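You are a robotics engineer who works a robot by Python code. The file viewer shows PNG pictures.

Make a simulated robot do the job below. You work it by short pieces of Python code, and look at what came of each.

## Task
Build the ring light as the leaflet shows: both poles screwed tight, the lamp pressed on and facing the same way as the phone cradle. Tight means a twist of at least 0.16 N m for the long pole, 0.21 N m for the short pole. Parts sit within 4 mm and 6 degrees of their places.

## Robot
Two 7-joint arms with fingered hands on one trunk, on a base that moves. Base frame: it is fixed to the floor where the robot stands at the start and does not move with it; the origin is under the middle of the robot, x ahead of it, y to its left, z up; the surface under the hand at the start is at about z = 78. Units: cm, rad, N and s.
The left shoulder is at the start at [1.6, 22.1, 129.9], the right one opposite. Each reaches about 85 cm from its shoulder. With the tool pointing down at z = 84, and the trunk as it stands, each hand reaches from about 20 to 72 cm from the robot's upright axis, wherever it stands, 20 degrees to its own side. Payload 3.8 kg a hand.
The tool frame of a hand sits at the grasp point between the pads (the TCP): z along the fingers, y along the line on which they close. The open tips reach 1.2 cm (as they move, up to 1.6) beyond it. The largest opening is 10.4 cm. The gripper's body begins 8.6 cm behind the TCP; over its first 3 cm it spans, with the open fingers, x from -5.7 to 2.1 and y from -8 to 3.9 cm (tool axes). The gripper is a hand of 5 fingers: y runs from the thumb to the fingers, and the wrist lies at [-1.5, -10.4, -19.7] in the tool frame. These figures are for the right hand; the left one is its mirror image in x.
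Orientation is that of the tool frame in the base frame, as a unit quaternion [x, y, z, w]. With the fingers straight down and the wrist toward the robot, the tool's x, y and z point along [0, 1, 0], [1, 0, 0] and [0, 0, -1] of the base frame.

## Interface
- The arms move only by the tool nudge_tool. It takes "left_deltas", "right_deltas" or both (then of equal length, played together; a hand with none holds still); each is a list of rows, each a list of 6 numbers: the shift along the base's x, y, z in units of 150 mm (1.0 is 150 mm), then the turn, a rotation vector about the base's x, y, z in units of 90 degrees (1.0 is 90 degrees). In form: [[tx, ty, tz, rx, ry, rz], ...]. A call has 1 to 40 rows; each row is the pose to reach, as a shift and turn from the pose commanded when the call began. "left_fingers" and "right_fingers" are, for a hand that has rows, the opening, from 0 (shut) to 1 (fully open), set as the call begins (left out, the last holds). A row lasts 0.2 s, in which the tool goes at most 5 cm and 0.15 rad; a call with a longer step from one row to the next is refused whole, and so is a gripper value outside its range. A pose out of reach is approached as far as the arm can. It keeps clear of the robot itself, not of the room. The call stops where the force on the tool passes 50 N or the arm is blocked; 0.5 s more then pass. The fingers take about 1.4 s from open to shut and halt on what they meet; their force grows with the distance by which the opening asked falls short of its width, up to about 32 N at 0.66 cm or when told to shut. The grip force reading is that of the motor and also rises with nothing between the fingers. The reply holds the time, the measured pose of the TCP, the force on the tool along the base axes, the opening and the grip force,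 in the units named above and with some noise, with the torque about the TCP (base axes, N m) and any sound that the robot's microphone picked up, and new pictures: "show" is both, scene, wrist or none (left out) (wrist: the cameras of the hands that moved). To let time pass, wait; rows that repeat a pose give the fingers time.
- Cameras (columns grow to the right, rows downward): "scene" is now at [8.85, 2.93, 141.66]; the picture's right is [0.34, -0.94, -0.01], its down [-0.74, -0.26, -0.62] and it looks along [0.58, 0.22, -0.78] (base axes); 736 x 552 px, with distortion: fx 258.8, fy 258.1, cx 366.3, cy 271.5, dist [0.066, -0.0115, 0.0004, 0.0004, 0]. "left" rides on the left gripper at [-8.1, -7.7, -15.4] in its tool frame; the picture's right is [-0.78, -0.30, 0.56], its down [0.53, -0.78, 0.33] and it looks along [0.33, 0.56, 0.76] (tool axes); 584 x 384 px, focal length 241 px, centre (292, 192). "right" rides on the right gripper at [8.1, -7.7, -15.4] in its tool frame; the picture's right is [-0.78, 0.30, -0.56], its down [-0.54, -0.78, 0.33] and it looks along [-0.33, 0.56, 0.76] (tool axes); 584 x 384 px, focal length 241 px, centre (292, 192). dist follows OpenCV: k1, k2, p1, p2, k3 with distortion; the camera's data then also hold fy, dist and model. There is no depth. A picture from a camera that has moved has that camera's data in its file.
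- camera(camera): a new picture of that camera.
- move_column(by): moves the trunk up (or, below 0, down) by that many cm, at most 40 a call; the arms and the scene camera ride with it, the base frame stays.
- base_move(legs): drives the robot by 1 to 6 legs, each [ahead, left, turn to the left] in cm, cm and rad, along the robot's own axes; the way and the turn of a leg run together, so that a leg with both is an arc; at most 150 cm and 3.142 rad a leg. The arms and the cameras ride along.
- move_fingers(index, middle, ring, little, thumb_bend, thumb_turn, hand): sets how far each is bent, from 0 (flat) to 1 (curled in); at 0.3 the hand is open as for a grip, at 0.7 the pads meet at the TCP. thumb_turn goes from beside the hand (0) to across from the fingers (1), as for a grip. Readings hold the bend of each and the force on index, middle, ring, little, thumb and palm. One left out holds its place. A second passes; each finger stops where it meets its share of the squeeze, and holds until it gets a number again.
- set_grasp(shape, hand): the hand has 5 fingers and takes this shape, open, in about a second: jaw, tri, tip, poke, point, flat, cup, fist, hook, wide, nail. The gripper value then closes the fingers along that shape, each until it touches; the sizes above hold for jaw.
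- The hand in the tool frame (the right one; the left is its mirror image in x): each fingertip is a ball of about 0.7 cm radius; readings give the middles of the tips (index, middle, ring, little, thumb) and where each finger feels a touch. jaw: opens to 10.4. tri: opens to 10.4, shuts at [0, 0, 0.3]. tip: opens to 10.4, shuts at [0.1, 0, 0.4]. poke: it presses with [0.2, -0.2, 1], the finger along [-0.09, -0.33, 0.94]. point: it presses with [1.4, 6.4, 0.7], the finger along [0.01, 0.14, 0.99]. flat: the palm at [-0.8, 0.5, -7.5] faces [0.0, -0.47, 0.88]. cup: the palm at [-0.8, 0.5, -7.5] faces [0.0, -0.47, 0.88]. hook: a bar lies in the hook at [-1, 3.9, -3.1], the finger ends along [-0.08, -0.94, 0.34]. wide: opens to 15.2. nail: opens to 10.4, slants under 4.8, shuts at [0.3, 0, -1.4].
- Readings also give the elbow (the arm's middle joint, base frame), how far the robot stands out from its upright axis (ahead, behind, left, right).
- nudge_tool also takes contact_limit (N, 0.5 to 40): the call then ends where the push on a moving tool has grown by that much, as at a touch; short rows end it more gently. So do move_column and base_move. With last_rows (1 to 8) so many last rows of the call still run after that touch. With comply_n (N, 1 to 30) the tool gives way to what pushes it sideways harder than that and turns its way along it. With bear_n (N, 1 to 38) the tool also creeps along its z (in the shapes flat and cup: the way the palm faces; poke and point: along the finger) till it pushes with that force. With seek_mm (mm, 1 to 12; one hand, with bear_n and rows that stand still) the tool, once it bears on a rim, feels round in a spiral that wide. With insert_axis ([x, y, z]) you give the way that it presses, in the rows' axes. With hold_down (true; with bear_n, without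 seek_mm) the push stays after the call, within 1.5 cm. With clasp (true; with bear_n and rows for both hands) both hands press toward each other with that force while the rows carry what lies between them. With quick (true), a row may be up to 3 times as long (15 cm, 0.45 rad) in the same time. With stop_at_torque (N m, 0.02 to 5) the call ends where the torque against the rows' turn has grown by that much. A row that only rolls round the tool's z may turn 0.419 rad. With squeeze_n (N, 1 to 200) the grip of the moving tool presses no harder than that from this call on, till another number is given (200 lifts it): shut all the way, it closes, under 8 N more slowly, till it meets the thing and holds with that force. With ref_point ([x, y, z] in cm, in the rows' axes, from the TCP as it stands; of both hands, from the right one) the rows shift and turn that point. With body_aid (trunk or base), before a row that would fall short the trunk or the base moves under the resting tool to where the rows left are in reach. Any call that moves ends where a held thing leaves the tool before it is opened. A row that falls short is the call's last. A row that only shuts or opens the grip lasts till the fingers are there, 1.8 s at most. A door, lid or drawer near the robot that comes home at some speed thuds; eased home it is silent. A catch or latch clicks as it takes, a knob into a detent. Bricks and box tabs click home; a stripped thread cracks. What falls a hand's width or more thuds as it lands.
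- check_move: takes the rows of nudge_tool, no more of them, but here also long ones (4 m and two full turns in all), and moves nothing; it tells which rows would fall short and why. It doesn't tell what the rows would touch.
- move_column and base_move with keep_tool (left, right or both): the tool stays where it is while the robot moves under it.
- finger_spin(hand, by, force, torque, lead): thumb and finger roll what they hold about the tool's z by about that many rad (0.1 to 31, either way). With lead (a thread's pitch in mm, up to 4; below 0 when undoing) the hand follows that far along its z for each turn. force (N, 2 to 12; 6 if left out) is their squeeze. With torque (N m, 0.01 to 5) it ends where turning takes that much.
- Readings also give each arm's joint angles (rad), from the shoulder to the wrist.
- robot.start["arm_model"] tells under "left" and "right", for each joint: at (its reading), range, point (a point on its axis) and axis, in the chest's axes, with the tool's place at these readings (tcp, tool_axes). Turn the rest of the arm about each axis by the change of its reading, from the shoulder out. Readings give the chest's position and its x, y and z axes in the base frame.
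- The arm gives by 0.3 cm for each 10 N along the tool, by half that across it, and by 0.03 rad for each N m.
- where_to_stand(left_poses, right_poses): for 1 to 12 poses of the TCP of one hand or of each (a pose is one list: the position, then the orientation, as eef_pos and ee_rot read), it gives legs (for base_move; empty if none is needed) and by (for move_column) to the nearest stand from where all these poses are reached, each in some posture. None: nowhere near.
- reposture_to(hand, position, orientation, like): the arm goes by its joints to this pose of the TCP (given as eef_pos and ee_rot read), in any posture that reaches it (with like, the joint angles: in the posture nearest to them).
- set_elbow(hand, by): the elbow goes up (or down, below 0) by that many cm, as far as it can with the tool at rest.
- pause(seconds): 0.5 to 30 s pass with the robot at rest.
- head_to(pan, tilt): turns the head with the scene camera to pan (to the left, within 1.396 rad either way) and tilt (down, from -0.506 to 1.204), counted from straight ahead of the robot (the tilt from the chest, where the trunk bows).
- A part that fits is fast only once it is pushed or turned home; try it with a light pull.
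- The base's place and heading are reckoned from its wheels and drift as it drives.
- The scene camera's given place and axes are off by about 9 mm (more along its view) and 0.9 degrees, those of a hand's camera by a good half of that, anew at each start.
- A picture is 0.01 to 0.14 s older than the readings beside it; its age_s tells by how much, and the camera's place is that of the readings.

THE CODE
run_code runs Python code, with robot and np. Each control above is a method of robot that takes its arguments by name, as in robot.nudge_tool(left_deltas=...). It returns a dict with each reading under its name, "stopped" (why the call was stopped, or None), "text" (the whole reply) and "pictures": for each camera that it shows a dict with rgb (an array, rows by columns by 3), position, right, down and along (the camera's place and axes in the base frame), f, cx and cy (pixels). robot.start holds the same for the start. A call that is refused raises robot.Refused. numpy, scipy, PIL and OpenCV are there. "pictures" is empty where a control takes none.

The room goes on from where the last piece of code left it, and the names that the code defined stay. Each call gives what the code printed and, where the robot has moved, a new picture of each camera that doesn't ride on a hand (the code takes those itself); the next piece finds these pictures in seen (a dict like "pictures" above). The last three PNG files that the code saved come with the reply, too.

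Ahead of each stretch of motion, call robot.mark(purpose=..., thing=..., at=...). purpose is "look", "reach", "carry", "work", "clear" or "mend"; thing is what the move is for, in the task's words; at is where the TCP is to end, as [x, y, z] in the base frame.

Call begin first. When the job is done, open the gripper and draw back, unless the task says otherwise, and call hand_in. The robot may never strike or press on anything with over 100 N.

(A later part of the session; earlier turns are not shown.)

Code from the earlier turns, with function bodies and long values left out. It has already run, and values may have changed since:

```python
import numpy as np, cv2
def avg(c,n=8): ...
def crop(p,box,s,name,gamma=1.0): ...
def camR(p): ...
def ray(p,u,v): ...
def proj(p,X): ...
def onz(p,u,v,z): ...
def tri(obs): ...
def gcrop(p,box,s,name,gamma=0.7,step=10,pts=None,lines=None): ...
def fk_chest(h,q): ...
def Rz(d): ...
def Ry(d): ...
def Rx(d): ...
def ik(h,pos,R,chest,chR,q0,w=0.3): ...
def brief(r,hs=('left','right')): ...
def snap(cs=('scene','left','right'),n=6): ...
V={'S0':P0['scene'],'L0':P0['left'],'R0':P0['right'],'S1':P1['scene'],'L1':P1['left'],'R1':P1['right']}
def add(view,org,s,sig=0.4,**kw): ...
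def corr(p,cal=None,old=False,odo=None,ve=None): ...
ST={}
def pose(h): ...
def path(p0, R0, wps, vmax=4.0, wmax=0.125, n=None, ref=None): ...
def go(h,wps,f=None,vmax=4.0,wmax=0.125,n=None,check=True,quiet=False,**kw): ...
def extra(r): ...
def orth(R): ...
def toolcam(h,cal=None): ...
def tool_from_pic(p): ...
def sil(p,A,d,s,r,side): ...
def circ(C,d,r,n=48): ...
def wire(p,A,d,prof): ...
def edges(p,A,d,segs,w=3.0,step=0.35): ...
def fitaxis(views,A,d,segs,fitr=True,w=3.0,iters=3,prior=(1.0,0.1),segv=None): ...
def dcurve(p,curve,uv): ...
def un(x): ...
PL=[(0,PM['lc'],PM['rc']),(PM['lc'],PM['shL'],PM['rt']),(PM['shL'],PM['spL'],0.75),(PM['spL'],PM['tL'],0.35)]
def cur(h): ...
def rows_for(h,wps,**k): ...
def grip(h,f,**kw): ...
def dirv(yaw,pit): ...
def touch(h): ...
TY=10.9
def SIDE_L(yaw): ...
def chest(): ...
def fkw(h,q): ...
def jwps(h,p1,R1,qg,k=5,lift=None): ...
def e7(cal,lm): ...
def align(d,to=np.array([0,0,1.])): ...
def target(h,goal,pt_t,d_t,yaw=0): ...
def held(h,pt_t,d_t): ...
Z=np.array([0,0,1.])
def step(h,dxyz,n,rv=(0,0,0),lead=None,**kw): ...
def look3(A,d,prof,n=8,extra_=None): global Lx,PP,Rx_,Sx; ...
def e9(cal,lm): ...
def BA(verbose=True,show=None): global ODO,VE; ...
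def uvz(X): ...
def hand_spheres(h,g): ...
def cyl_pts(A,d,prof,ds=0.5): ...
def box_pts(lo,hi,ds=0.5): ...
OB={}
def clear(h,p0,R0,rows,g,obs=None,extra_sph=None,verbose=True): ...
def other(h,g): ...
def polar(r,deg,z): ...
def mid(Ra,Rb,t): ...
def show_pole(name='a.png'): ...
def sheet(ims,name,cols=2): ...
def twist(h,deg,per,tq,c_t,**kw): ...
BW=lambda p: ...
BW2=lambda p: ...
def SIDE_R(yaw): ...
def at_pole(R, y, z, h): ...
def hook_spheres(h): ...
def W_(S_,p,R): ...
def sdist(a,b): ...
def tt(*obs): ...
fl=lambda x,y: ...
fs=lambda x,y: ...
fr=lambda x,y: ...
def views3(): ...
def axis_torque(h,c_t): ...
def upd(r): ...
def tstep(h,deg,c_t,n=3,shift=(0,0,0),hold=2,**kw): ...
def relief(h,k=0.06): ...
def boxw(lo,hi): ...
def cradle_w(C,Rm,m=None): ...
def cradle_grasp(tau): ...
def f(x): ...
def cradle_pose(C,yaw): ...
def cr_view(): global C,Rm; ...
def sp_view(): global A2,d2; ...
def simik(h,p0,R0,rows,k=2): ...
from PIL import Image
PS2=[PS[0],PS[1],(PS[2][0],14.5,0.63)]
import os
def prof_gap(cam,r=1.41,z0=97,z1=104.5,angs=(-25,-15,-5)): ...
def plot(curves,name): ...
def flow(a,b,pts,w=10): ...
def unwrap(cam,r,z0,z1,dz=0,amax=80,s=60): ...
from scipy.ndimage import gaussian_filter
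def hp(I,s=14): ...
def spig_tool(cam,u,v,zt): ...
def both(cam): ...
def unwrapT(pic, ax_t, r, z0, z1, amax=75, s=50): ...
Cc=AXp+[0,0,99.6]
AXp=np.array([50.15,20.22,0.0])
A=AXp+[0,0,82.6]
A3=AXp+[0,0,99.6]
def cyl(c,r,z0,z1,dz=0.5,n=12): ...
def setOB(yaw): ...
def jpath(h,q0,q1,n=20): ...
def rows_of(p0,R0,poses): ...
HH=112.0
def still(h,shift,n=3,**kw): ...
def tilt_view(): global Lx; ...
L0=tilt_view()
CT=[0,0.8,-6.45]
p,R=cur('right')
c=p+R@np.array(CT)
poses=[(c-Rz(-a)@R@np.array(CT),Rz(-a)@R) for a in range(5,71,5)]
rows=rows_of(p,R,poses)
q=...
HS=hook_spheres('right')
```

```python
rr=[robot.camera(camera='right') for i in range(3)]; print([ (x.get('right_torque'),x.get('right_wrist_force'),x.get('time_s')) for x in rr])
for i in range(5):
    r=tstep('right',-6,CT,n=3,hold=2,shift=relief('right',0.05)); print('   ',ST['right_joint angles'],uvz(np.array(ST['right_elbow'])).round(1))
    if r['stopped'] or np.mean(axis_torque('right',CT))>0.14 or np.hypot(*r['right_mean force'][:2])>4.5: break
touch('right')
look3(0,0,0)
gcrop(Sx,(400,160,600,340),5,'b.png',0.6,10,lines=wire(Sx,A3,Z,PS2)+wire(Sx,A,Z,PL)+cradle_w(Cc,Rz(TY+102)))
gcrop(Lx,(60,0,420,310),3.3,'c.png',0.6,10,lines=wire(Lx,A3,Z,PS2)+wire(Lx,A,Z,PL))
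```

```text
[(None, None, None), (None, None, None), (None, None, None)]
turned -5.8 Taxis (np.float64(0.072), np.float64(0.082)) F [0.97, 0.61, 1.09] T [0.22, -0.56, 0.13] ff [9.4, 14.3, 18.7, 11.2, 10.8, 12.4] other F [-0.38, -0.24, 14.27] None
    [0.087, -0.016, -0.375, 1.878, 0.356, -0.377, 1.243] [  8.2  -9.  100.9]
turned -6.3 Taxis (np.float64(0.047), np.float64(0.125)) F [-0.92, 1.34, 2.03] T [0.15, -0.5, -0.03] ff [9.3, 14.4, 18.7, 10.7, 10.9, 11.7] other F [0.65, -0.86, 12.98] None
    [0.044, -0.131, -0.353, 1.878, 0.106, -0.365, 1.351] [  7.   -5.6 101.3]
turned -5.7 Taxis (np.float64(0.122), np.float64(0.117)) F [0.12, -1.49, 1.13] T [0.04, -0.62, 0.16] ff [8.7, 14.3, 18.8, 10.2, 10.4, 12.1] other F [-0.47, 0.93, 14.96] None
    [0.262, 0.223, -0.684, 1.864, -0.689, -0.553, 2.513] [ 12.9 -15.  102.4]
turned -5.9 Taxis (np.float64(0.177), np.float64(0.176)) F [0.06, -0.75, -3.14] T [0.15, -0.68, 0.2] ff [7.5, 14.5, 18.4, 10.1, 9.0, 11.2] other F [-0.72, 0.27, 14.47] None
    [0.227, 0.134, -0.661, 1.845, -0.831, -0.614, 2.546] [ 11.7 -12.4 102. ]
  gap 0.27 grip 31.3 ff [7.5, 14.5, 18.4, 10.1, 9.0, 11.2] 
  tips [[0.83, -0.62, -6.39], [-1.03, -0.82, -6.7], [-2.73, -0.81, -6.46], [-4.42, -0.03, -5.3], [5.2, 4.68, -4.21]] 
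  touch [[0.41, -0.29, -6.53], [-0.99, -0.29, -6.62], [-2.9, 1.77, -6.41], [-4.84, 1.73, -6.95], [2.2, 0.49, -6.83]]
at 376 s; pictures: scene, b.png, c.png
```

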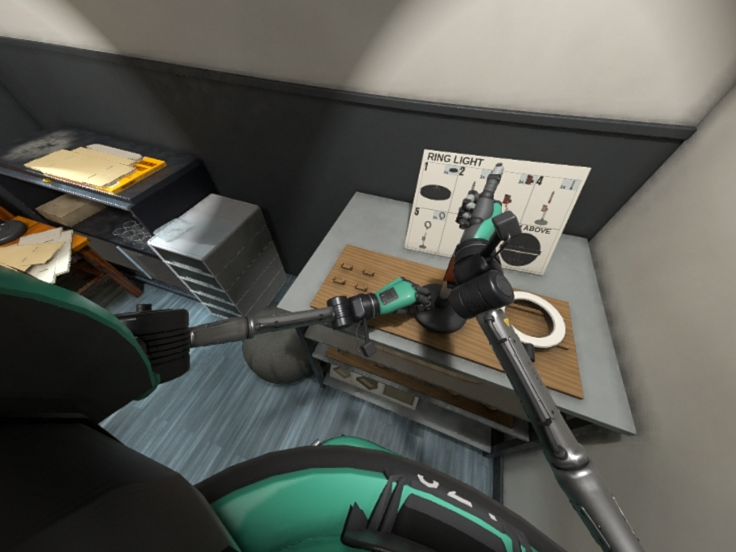

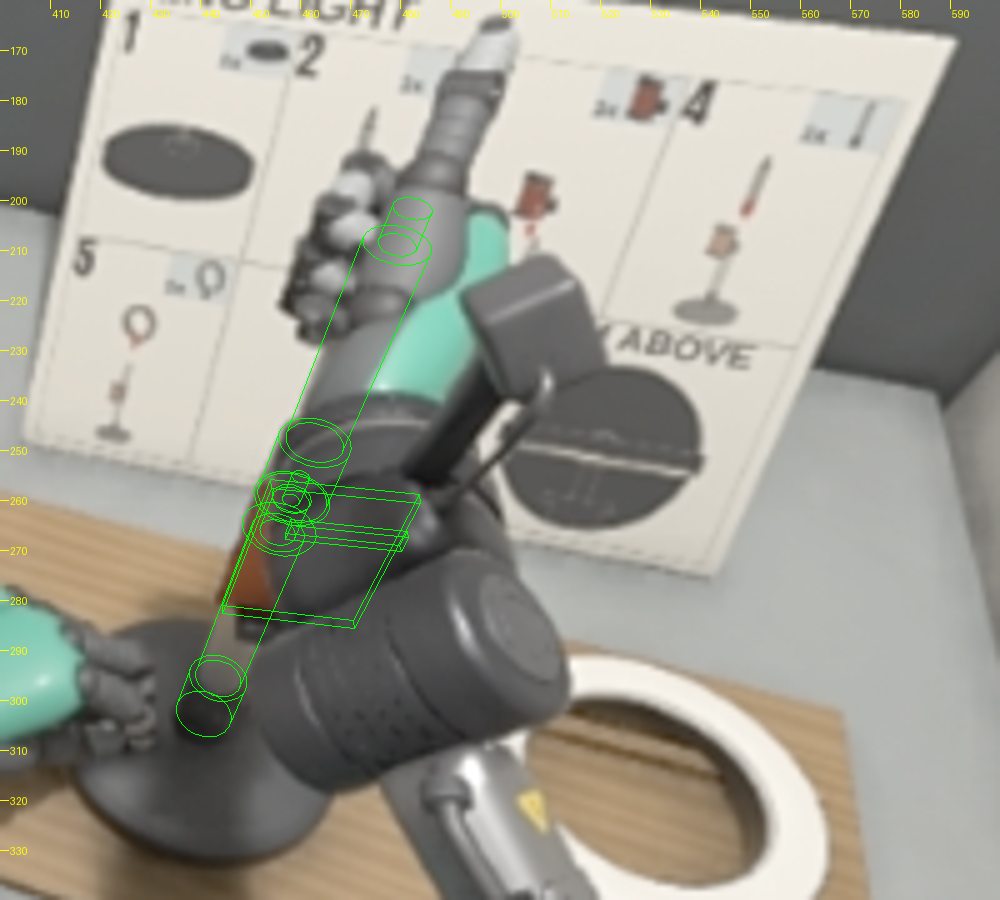

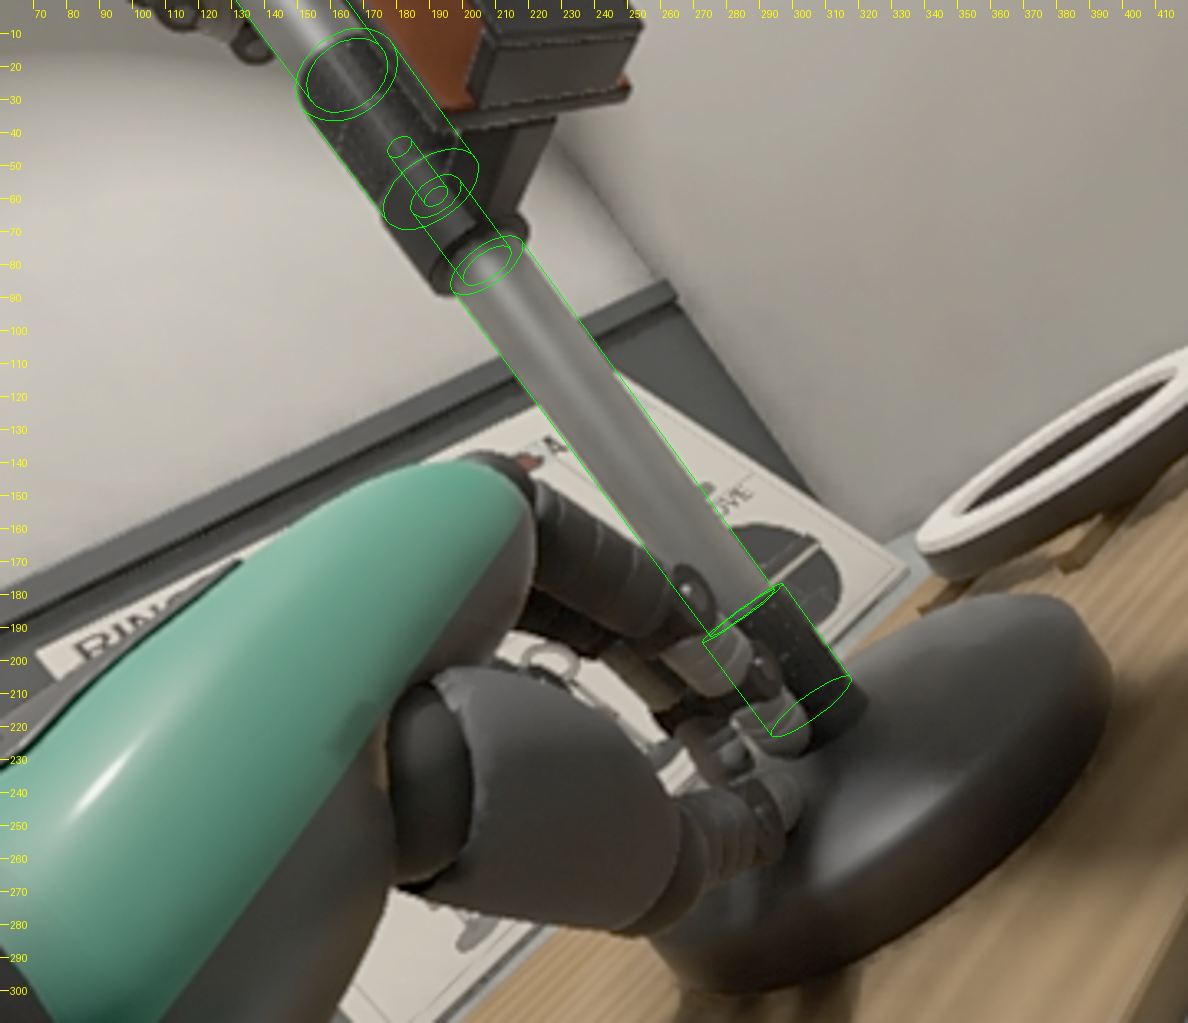

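```python
for i in range(4):
    r=tstep('right',-4,CT,n=2,hold=3,shift=relief('right',0.05)); print('   ',ST['right_joint angles'],uvz(np.array(ST['right_elbow'])).round(1))
    if r['stopped'] or np.mean(axis_torque('right',CT))>0.275 or np.hypot(*r['right_mean force'][:2])>4.5: break
touch('right')
look3(0,0,0)
gcrop(Lx,(60,0,420,310),3.3,'c.png',0.6,10,lines=wire(Lx,A3,Z,PS2)+wire(Lx,A,Z,PL))
```

```text
turned -3.9 Taxis (np.float64(0.141), np.float64(0.212)) F [0.89, -1.24, -0.26] T [-0.01, -0.64, 0.23] ff [7.9, 14.5, 20.5, 9.1, 10.2, 11.8] other F [-0.49, 0.02, 14.8] None
    [0.215, 0.082, -0.654, 1.824, -0.92, -0.658, 2.569] [ 11.8 -10.7 101.5]
turned -4.3 Taxis (np.float64(0.165), np.float64(0.189)) F [0.06, 0.24, 2.59] T [-0.07, -0.52, 0.16] ff [7.9, 14.6, 20.3, 8.5, 10.8, 11.7] other F [0.95, -1.1, 13.94] None
    [0.216, 0.044, -0.663, 1.799, -1.011, -0.723, 2.611] [ 11.7  -9.7 101.8]
turned -3.6 Taxis (np.float64(0.104), np.float64(0.133)) F [1.67, 0.05, 3.34] T [-0.06, -0.62, 0.19] ff [7.7, 14.7, 20.3, 11.0, 11.2, 12.1] other F [-0.36, 0.8, 14.57] None
    [0.215, 0.0, -0.663, 1.775, -1.084, -0.775, 2.637] [ 11.4  -8.3 101.6]
turned -4.0 Taxis (np.float64(0.198), np.float64(0.151)) F [0.56, 0.15, 1.09] T [-0.06, -0.69, 0.22] ff [7.5, 14.7, 19.8, 11.3, 10.5, 12.0] other F [0.0, 0.09, 14.17] None
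    [0.23, -0.024, -0.679, 1.74, -1.155, -0.845, 2.686] [ 11.9  -7.9 101.8]
  gap 0.29 grip 32.1 ff [7.5, 14.7, 19.8, 11.3, 10.5, 12.0] 
  tips [[0.83, -0.62, -6.39], [-1.03, -0.82, -6.7], [-2.69, -0.87, -6.48], [-4.42, -0.03, -5.3], [5.2, 4.68, -4.21]] 
  touch [[0.39, -0.33, -6.44], [-1.03, -0.32, -6.66], [-2.91, 1.75, -6.42], [-4.86, 1.73, -6.91], [2.18, 0.54, -6.81]]
at 381 s; pictures: scene, c.png
```

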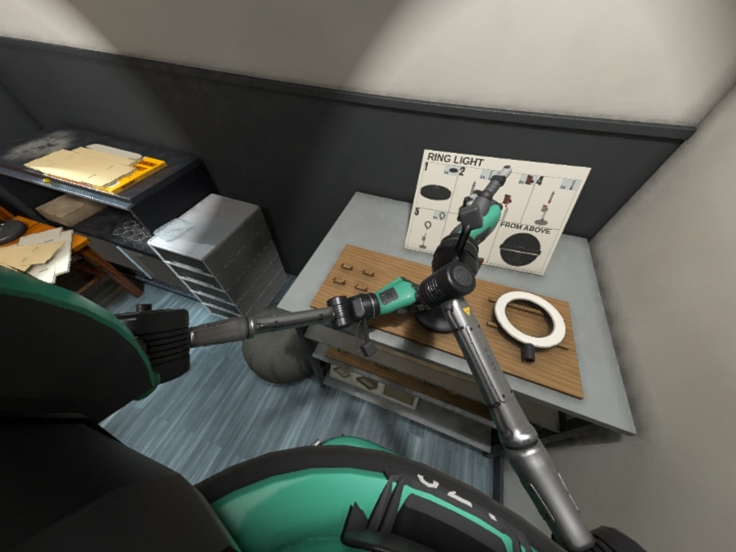

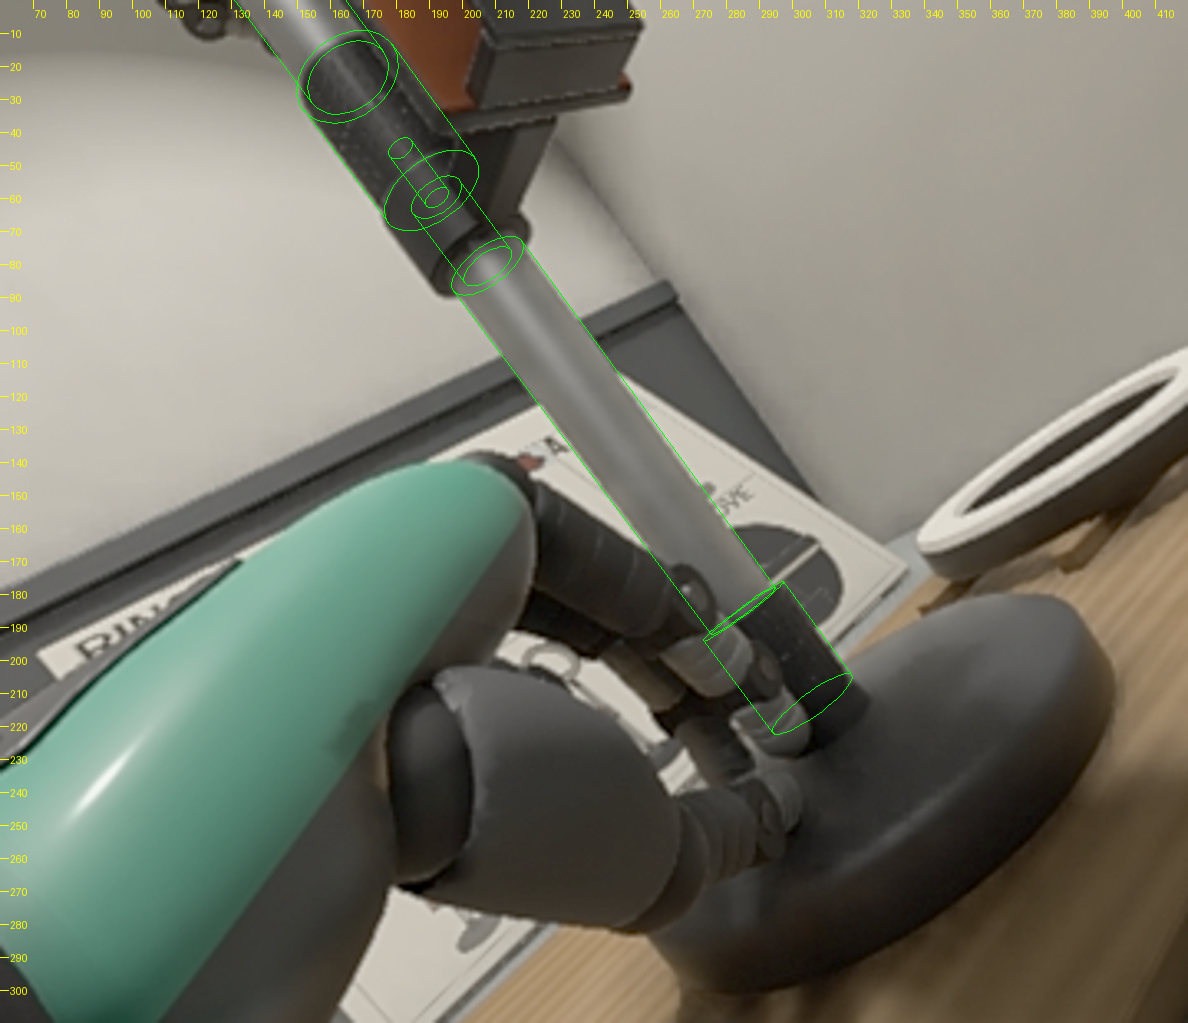

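```python
Pa=snap(cs=('left',),n=16)['left']
r=tstep('right',-5,CT,n=2,hold=3,shift=relief('right',0.05)); print(ST['right_joint angles'])
Pb=snap(cs=('left',),n=16)['left']
a,b=corr(Pa),corr(Pb)
print('flow cradle/base/room',flow(a,b,[(248,27),(203,31),(226,36),(395,205),(318,212),(260,88),(340,168)],6).tolist(),' since start',flow(L0,b,[(248,27),(203,31),(226,36),(395,205),(318,212),(260,88),(340,168)],6).tolist())
ims=[]; profs=[]
for cam in(a,b):
    I=unwrap(cam,1.41,99.7,103.2,0,amax=70,s=120); ims.append(np.vstack([hp(I,20),hp(unwrap(cam,1.41,82.4,86.2,0,amax=70,s=120),20)]))
    J=I-gaussian_filter(I,(0,20)); profs.append((np.linspace(0,14,J.shape[1]),J[30:-50].mean(0)+15))
Image.fromarray(np.hstack(ims)).save('c.png'); plot(profs,'p.png')
```

```text
turned -4.8 Taxis (np.float64(0.227), np.float64(0.225)) F [0.57, -0.59, -1.39] T [-0.08, -0.73, 0.28] ff [6.4, 14.9, 19.3, 11.2, 9.6, 11.9] other F [-0.42, -0.04, 14.18] None
[0.288, -0.016, -0.737, 1.698, -1.189, -0.979, 2.749]
flow cradle/base/room [[-0.699999988079071, -0.6100000143051147], [-1.2400000095367432, -0.6100000143051147], [-0.8899999856948853, -0.5799999833106995], [-0.6299999952316284, -0.5600000023841858], [-0.3799999952316284, -0.23999999463558197], [-0.33000001311302185, -0.10999999940395355], [-0.11999999731779099, -0.2199999988079071]]  since start [[-1.4800000190734863, -1.0099999904632568], [-7.639999866485596, 1.7400000095367432], [-2.0399999618530273, 0.029999999329447746], [0.20999999344348907, -0.4099999964237213], [0.07000000029802322, -0.33000001311302185], [-0.07999999821186066, -0.09000000357627869], [0.15000000596046448, -0.1899999976158142]]
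at 382 s; pictures: scene, c.png, p.png
```

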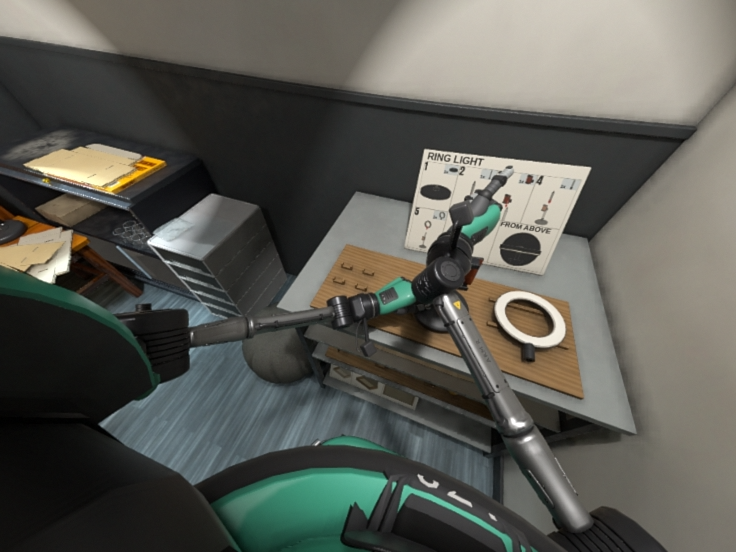

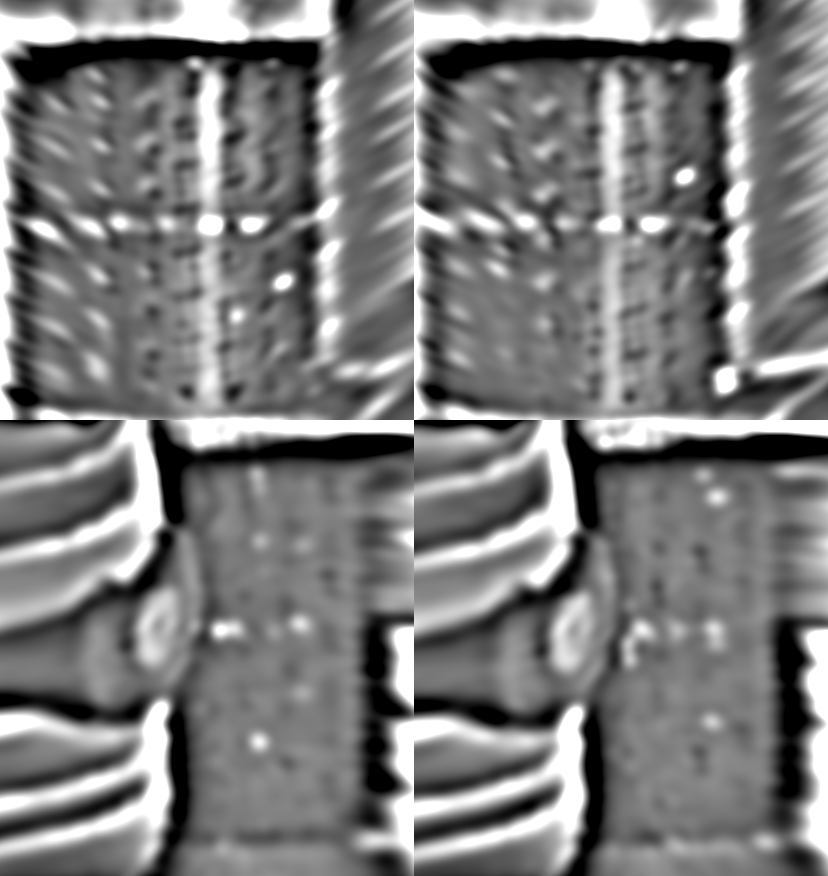

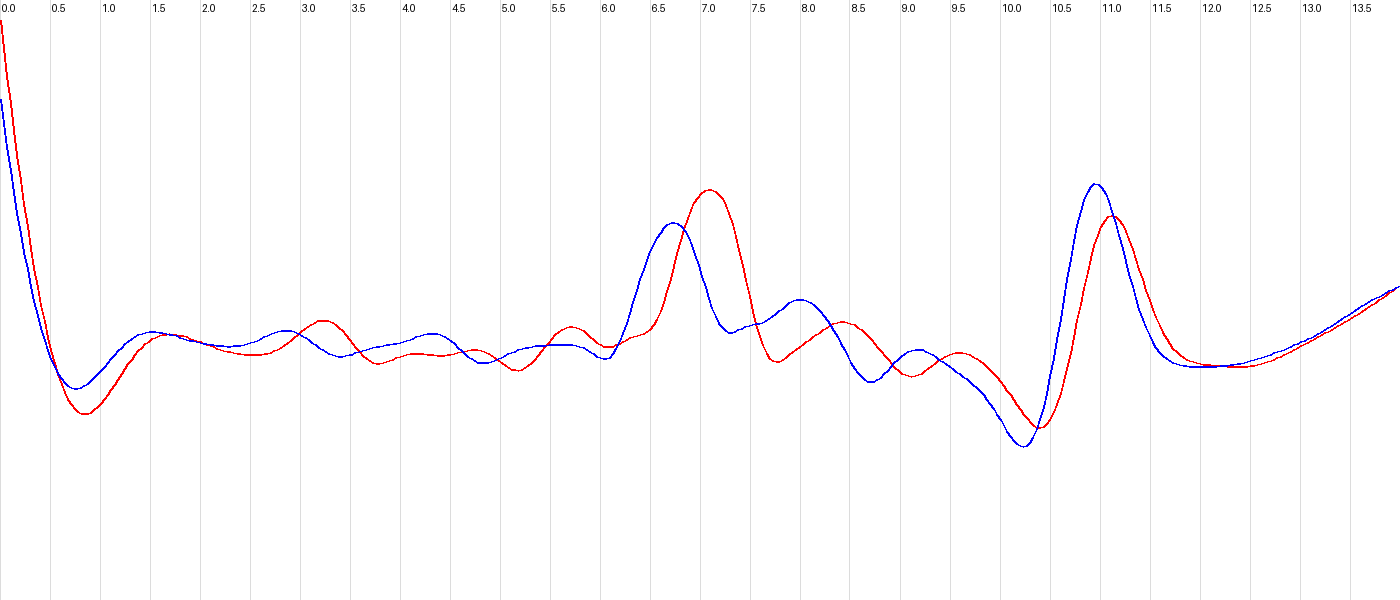

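```python
def ribs(cam):
    I=unwrap(cam,1.41,99.7,103.2,0,amax=70,s=120); J=I-gaussian_filter(I,(0,20)); return (np.linspace(0,14,J.shape[1]),J[30:-50].mean(0)+15)
profs=[ribs(b)]; Ts=[]
for i in range(4):
    r=tstep('right',-4.5,CT,n=2,hold=3,shift=relief('right',0.05)); print('   ',ST['right_joint angles'],uvz(np.array(ST['right_elbow'])).round(1))
    c_=corr(snap(cs=('left',),n=10)['left']); profs.append(ribs(c_)); print('   flow',flow(b,c_,[(248,27),(203,31),(226,36),(395,205),(260,88)],6).round(1).tolist())
    Ts.append(np.mean(axis_torque('right',CT)))
    if r['stopped'] or Ts[-1]>0.31 or (len(Ts)>1 and np.mean(Ts[-2:])>0.275) or np.hypot(*r['right_mean force'][:2])>4.5: break
touch('right'); plot(profs,'p.png')
```

```text
turned -4.7 Taxis (np.float64(0.235), np.float64(0.165)) F [0.31, -0.64, 0.75] T [-0.18, -0.65, 0.28] ff [6.8, 15.1, 21.4, 12.4, 10.9, 12.1] other F [-0.56, 0.54, 13.86] None
    [0.339, -0.021, -0.78, 1.649, -1.21, -1.098, 2.793] [ 14.8  -7.8 102.5]
   flow [[0.30000001192092896, 0.10000000149011612], [-0.20000000298023224, 0.30000001192092896], [0.5, 0.20000000298023224], [0.20000000298023224, 0.10000000149011612], [0.10000000149011612, 0.10000000149011612]]
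turned -4.5 Taxis (np.float64(0.286), np.float64(0.309)) F [0.04, -1.18, 1.47] T [-0.25, -0.72, 0.35] ff [6.5, 15.7, 20.6, 14.4, 11.8, 12.9] other F [-0.29, 0.25, 14.3] None
    [0.398, -0.024, -0.827, 1.597, -1.208, -1.216, 2.829] [ 16.2  -7.8 103.4]
   flow [[-0.5, 0.10000000149011612], [-2.5, 1.5], [-0.5, 0.699999988079071], [-0.20000000298023224, -0.10000000149011612], [0.10000000149011612, 0.10000000149011612]]
turned -4.6 Taxis (np.float64(0.207), np.float64(0.241)) F [-0.58, -0.78, 1.02] T [-0.31, -0.65, 0.23] ff [8.7, 15.8, 22.1, 14.0, 11.5, 13.5] other F [-0.16, 0.91, 15.04] None
    [0.443, -0.042, -0.859, 1.539, -1.22, -1.314, 2.864] [ 17.3  -7.  104.1]
   flow [[-0.699999988079071, 0.5], [-2.799999952316284, 2.9000000953674316], [-0.8999999761581421, 1.5], [0.699999988079071, 1.0], [0.20000000298023224, 0.20000000298023224]]
turned -4.7 Taxis (np.float64(0.22), np.float64(0.17)) F [-0.37, 0.67, 1.0] T [-0.3, -0.72, 0.17] ff [9.2, 16.3, 21.3, 14.6, 11.8, 11.9] other F [0.36, 0.53, 13.88] None
    [0.511, -0.045, -0.911, 1.482, -1.194, -1.44, 2.896] [ 18.9  -6.4 105.1]
   flow [[-1.5, -0.30000001192092896], [-4.599999904632568, 2.799999952316284], [-1.600000023841858, 0.800000011920929], [0.6000000238418579, 0.800000011920929], [0.10000000149011612, 0.0]]
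  gap 0.19 grip 31.7 ff [9.2, 16.3, 21.3, 14.6, 11.8, 11.9] 
  tips [[0.77, -0.35, -6.58], [-1.04, -0.88, -6.92], [-2.75, -0.96, -6.71], [-4.41, -0.17, -5.55], [5.2, 4.68, -4.21]] 
  touch [[0.65, -0.12, -6.55], [-0.99, -0.44, -6.89], [-2.94, 1.75, -6.41], [-4.78, 1.6, -7.03], [2.18, 0.55, -6.84]]
at 387 s; pictures: scene, p.png
```

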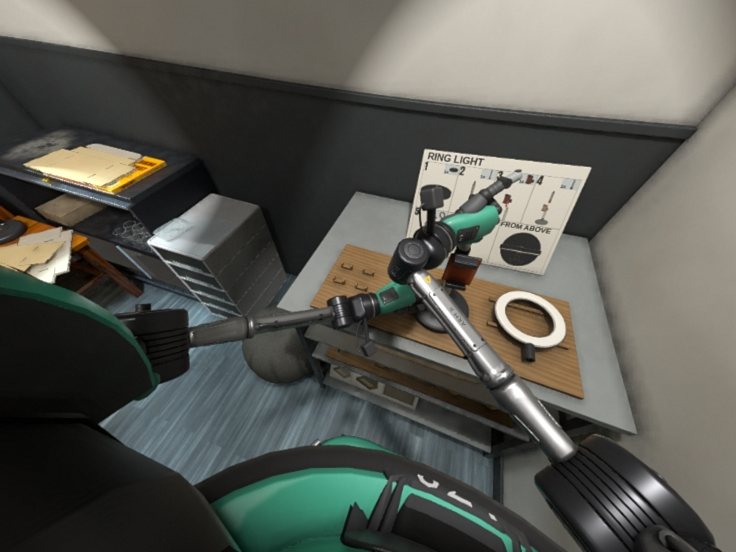

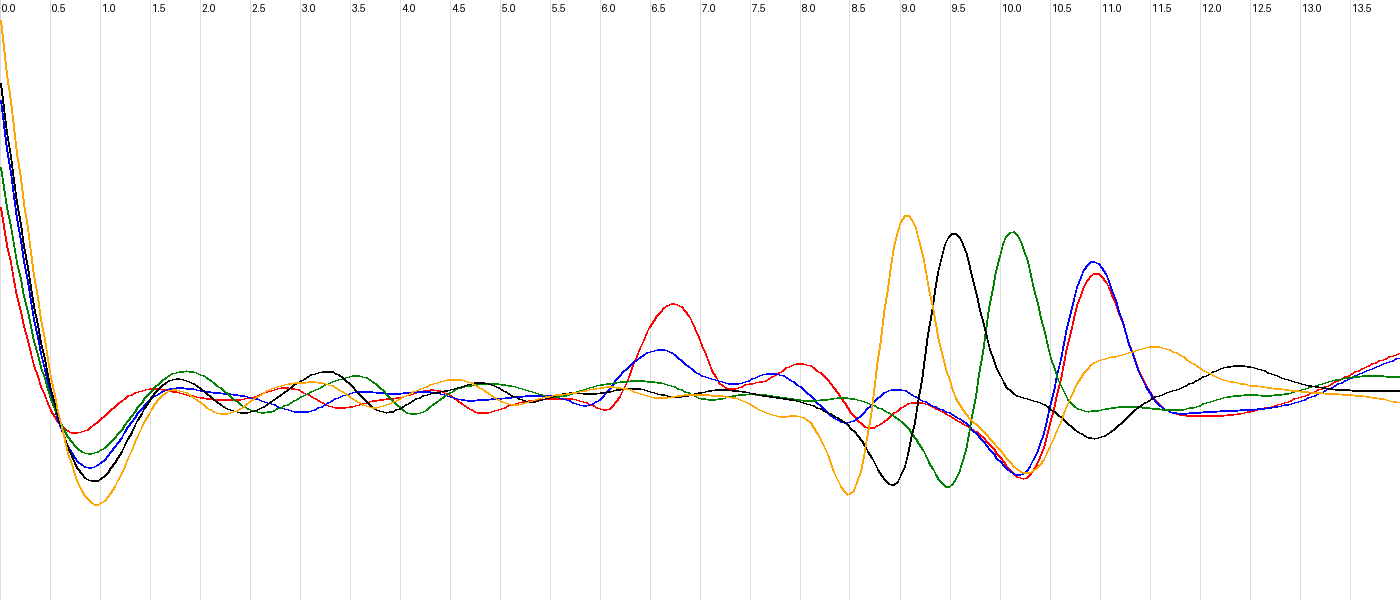

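```python
Pc=snap(cs=('left',),n=30)['left']; c_=corr(Pc)
def hp2(I,s=14,g=25):
    J=I-gaussian_filter(I,s); return np.clip(128+J*g,0,255).astype(np.uint8)
ims=[];profs=[]
for cam in(a,b,c_):
    I=unwrap(cam,1.41,82.4,86.2,0,amax=70,s=120); I2=unwrap(cam,1.12,88.5,96.5,0,amax=70*1.41/1.12,s=120)[::2]
    ims.append(np.vstack([hp2(I2[:,:I.shape[1]],8,30),hp2(I,20,20)]))
    J=I-gaussian_filter(I,(0,14)); profs.append((np.linspace(0,14,J.shape[1]),np.clip(J[60:-50].mean(0),-3,3)+3))
Image.fromarray(np.hstack(ims)).save('c.png'); plot(profs,'p.png')
im=Image.new('RGB',(1400,900))
for i,cam in enumerate((b,c_)): im.paste(crop(cam,(260,160,400,310),5,'t.png',0.45),(700*i,0))
os.remove('t.png'); im.save('d.png')
print(ST['left_fingertips'],ST['left_touch'],ST['left_torque'])
```

```text
[[-0.84, 0.75, 0.35], [0.79, 0.76, 0.39], [2.56, -0.71, -5.52], [3.63, -0.73, -6.16], [0.02, -0.8, 0.21]] [None, None, None, None, [-0.34, -0.98, 1.18]] [-0.03, 0.03, 0.02]
at 387 s; pictures: c.png, p.png, d.png
```

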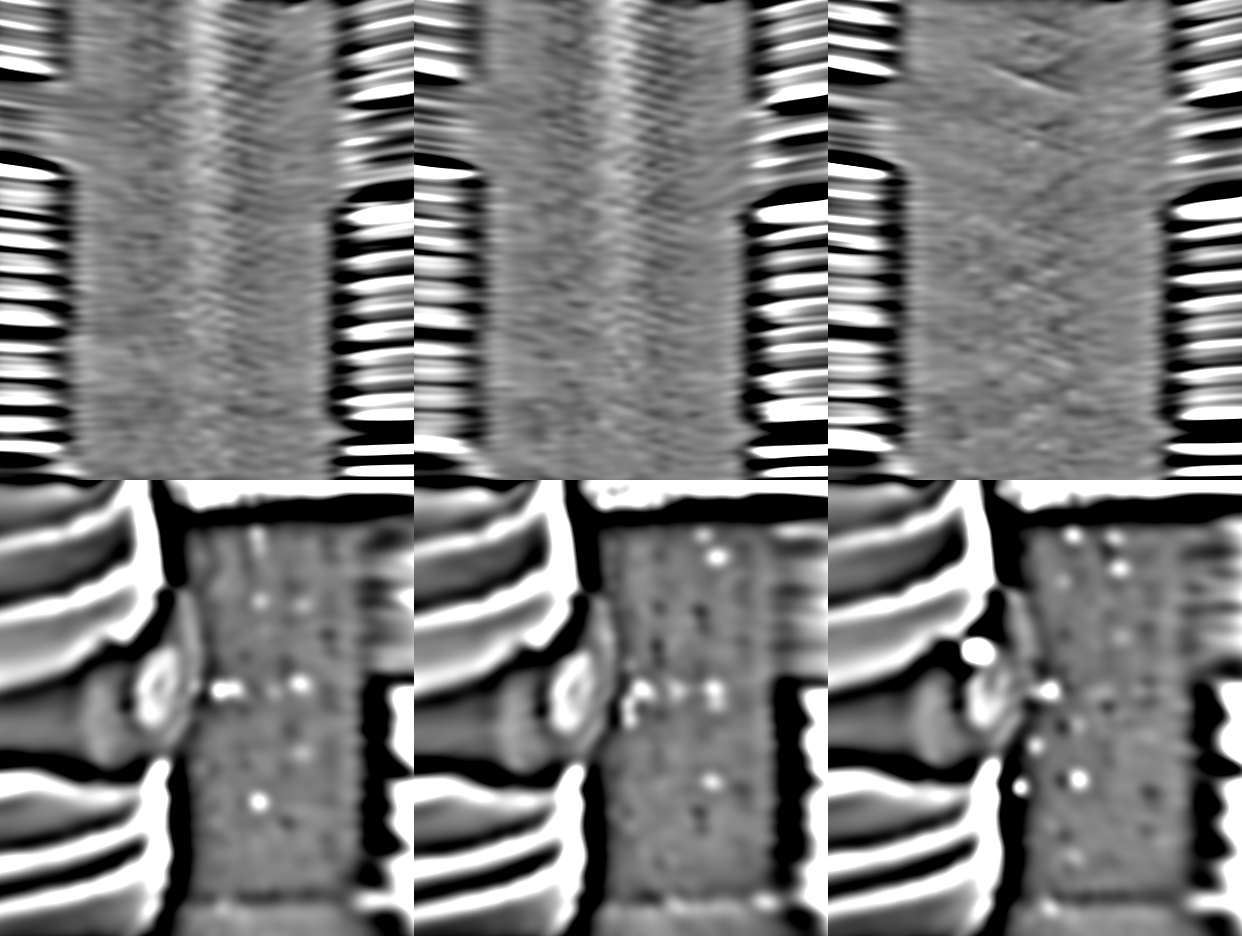

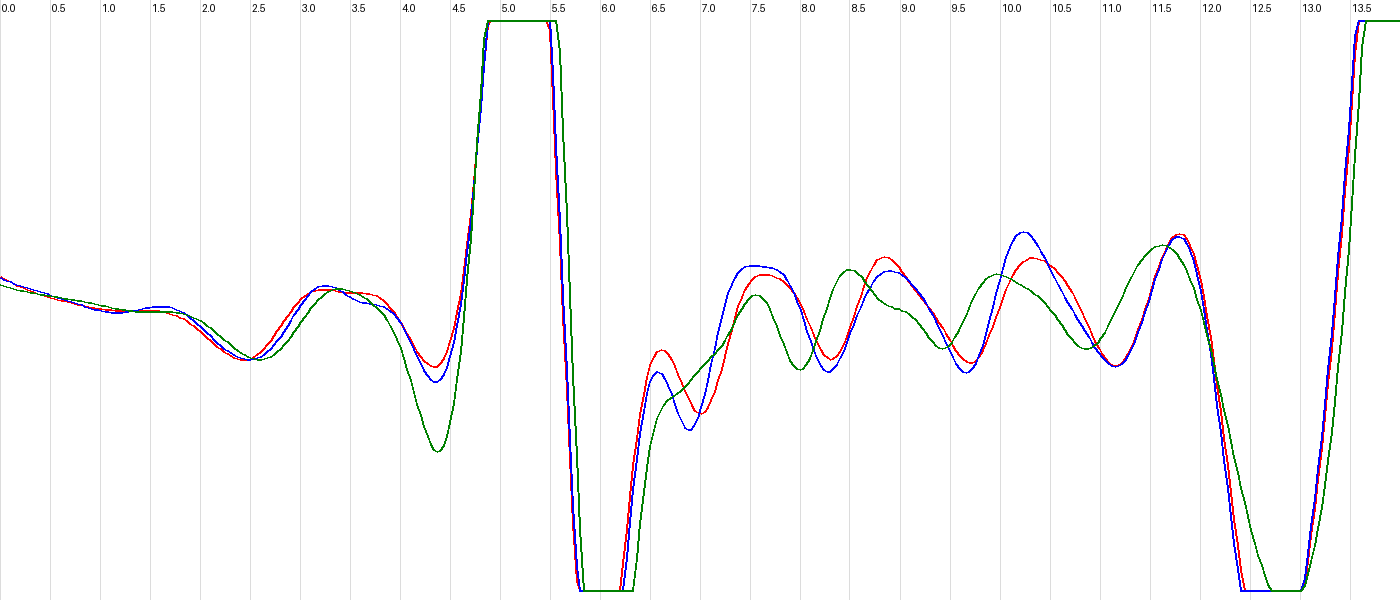

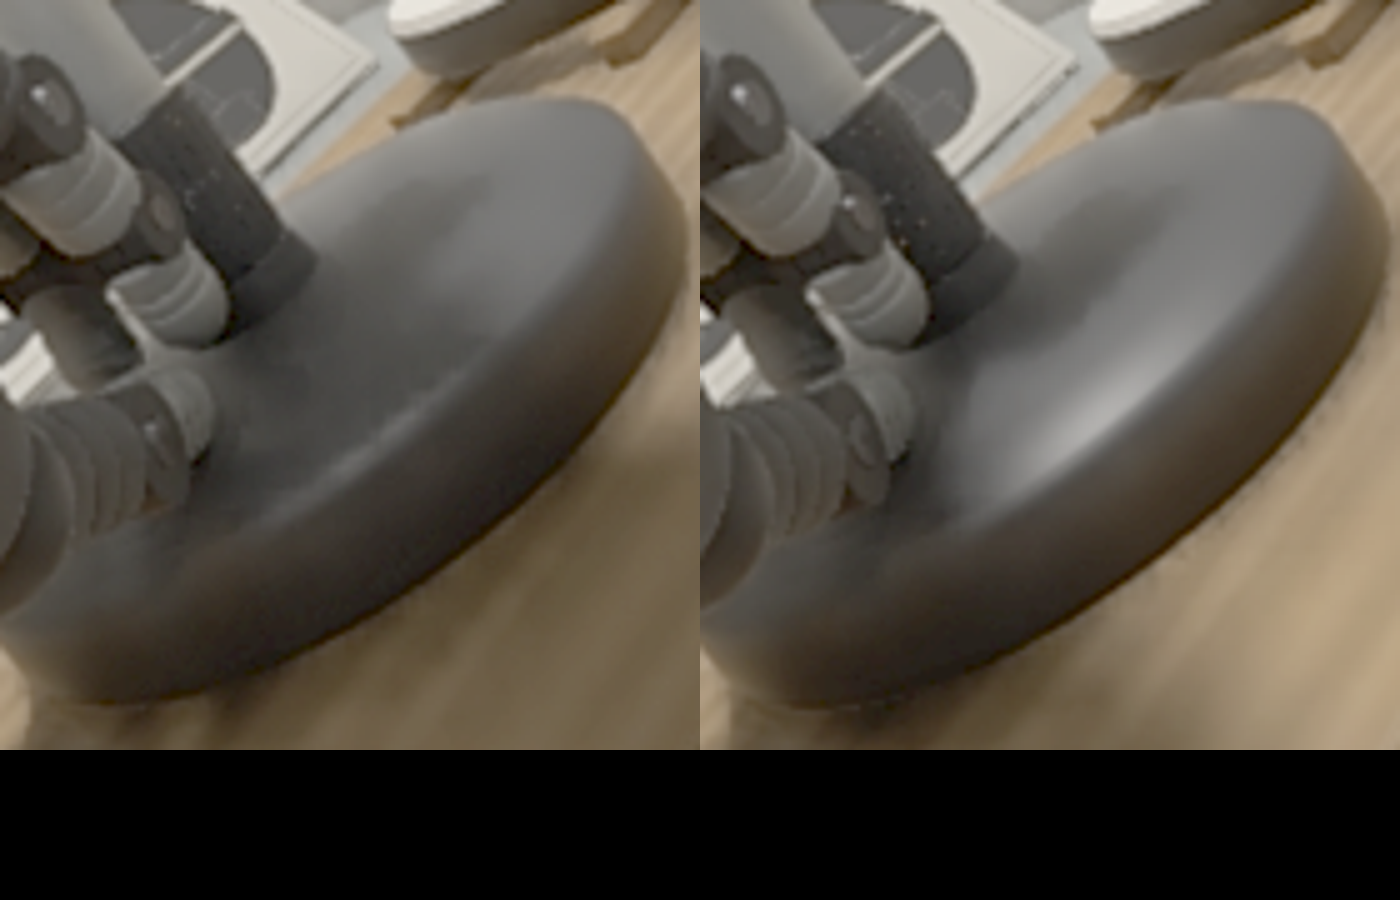

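```python
p,R=cur('right'); print(np.degrees(np.arctan2(R[1,2],R[0,2]))-TY, R.T@(AXp+[0,0,HH]-p))
c=p+R@np.array(CT); poses=[(c-Rz(-a)@R@np.array(CT),Rz(-a)@R) for a in range(5,26,5)]
ck=robot.check_move(right_deltas=rows_of(p,R,poses))['text']; print(ck)
def ribs2(cam):
    I=unwrap(cam,1.41,82.4,86.2,0,amax=70,s=120); J=I-gaussian_filter(I,(0,14)); return (np.linspace(0,14,J.shape[1]),np.clip(J[60:-50].mean(0),-3,3)*5+15)
profs=[ribs(c_)]; profs2=[ribs2(c_)]; Ts=[]
if ck.startswith('every row'):
  for i in range(3):
    r=tstep('right',-5,CT,n=2,hold=2,shift=relief('right',0.05)); print('   ',ST['right_joint angles'],uvz(np.array(ST['right_elbow'])).round(1),ST['right_wrist_force'])
    c2=corr(snap(cs=('left',),n=16)['left']); profs.append(ribs(c2)); profs2.append(ribs2(c2)); print('   flow',flow(c_,c2,[(246,27),(197,33),(224,36),(395,205),(260,88)],6).round(1).tolist())
    Ts.append(np.mean(axis_torque('right',CT)))
    if r['stopped'] or Ts[-1]>0.34 or (len(Ts)>1 and np.mean(Ts[-2:])>0.30) or np.hypot(*r['right_mean force'][:2])>4.5: break
touch('right'); plot(profs,'p.png'); plot(profs2,'q.png')
```

```text
8.868080894791218 [-0.265  0.613 -6.776]
every row is in reach
right fingertips at the last pose, as now bent (base frame): [[50.5, 21.1, 113.1], [50.2, 21.7, 111.3], [50.4, 21.7, 109.6], [51.5, 20.9, 107.9], [52.3, 15.9, 117.5]]
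turned -4.6 Taxis (np.float64(0.273), np.float64(0.31)) F [-0.06, 0.03, 1.54] T [-0.46, -0.71, 0.27] ff [8.8, 16.7, 21.2, 15.8, 11.7, 11.6] other F [0.76, 0.4, 13.28] None
    [0.569, -0.065, -0.946, 1.412, -1.176, -1.545, 2.927] [ 20.4  -6.2 106. ] [-0.4, 0.5, 1.3]
   flow [[-0.800000011920929, -0.20000000298023224], [-1.899999976158142, 1.2999999523162842], [-1.0, 0.30000001192092896], [0.10000000149011612, -0.0], [-0.0, -0.0]]
turned -5.1 Taxis (np.float64(0.283), np.float64(0.281)) F [-0.45, -0.73, 0.62] T [-0.59, -0.53, 0.32] ff [8.6, 17.1, 21.3, 15.6, 11.1, 11.7] other F [0.91, -0.22, 13.55] None
    [0.621, -0.094, -0.974, 1.332, -1.164, -1.642, 2.96] [ 21.3  -5.  107.2] [-1.2, -1.0, 0.5]
   flow [[-1.7999999523162842, -1.2000000476837158], [-3.799999952316284, 1.399999976158142], [-2.299999952316284, -0.4000000059604645], [0.20000000298023224, -0.30000001192092896], [-0.10000000149011612, -0.20000000298023224]]
turned -4.9 Taxis (np.float64(0.229), np.float64(0.232)) F [1.59, -0.78, 2.97] T [-0.56, -0.58, 0.3] ff [8.6, 17.2, 23.8, 15.6, 12.2, 11.3] other F [0.76, 0.53, 13.85] None
    [0.684, -0.119, -1.009, 1.251, -1.122, -1.744, 2.99] [ 22.5  -4.6 108.2] [2.2, -0.6, 2.3]
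   flow [[-3.700000047683716, -1.899999976158142], [-9.0, 4.900000095367432], [-5.0, 0.6000000238418579], [0.6000000238418579, -0.4000000059604645], [-0.0, -0.20000000298023224]]
  gap 0.23 grip 31.7 ff [8.6, 17.2, 23.8, 15.6, 12.2, 11.3] 
  tips [[0.73, -0.3, -6.58], [-0.96, -0.88, -6.94], [-2.66, -0.86, -6.79], [-4.46, -0.3, -5.48], [5.2, 4.68, -4.21]] 
  touch [[0.79, -0.04, -6.59], [-1.03, -0.46, -6.77], [-2.97, 1.61, -6.29], [-4.86, 1.65, -6.89], [2.19, 0.54, -6.85]]
at 390 s; pictures: scene, p.png, q.png
```

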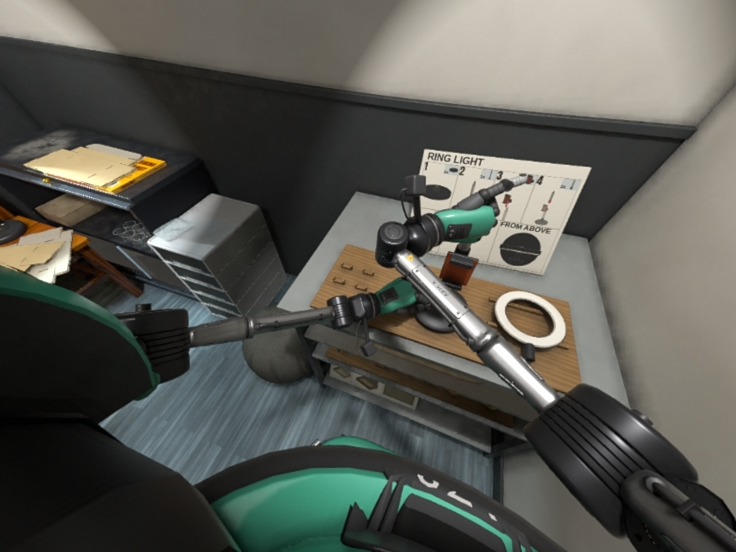

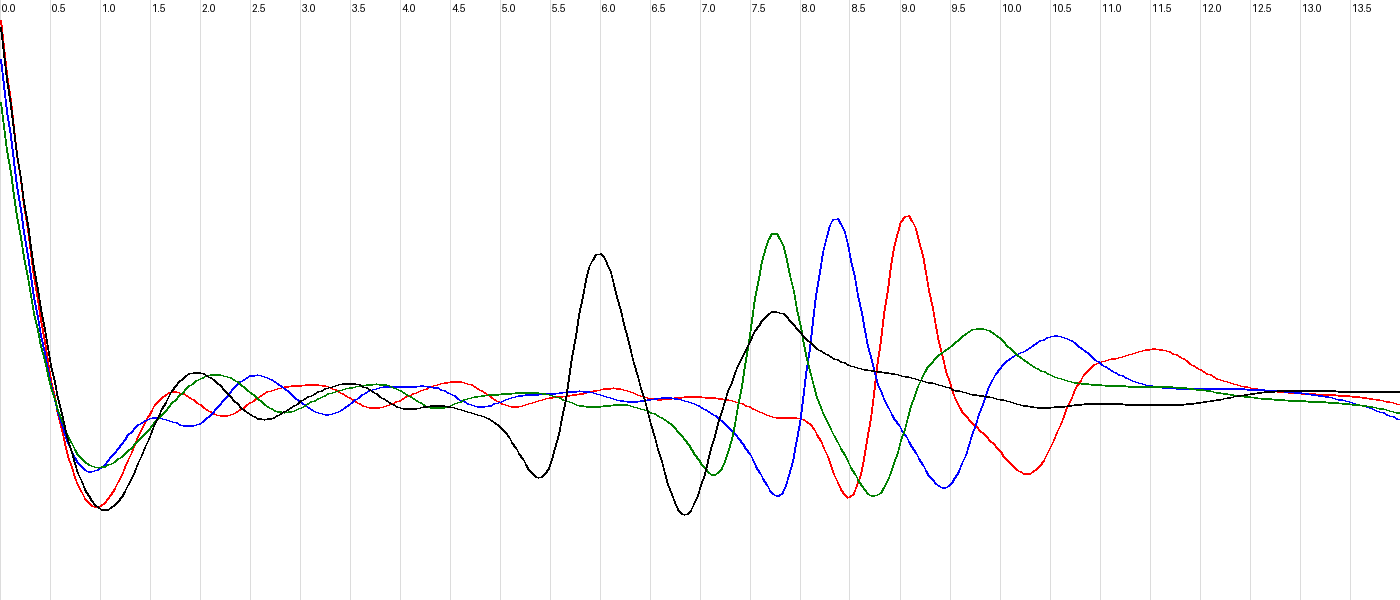

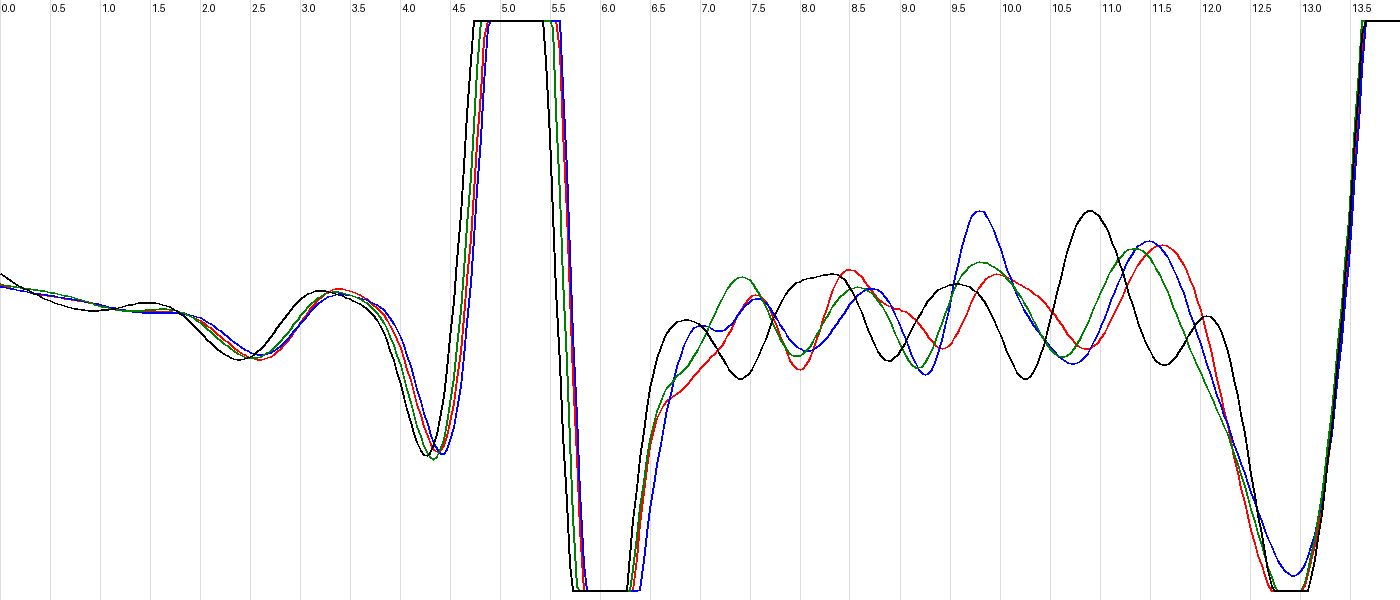

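```python
look3(0,0,0); V['L20']=PP['left']; V['S20']=PP['scene']
C0=np.array([58,-0.5,82.])
def lampcrop(k,s=5,half=11,name='t.png',lines=None,gamma=0.7):
    cam=corr(V[k]); P=np.array([C0+[dx,dy,dz] for dx in(-13,half-2) for dy in(-half+2,half-2) for dz in(-2,1)])
    q=proj(cam,P); H,Wd=cam['rgb'].shape[:2]
    box=(int(max(0,q[:,0].min())),int(max(0,q[:,1].min())),int(min(Wd,q[:,0].max())),int(min(H,q[:,1].max())))
    s=min(1100/(box[2]-box[0]),800/(box[3]-box[1]))
    return gcrop(cam,box,s,name,gamma,10,lines=lines(cam) if lines else None)
lampcrop('R14',name='a.png'); lampcrop('L12',name='b.png',gamma=0.5); lampcrop('S11',name='c.png')
print(list(V))
```

```text
['S0', 'L0', 'R0', 'S1', 'L1', 'R1', 'L2', 'L3', 'L4', 'L5', 'S7', 'L7', 'R7', 'S9', 'L9', 'R9', 'L10', 'R11', 'S11', 'L11', 'L12', 'R12', 'L13', 'L14', 'R14', 'S14', 'L15', 'R15', 'S15', 'L16', 'L17', 'R17', 'L18', 'R18', 'L19', 'R19', 'L20', 'S20']
at 390 s; pictures: a.png, b.png, c.png
```

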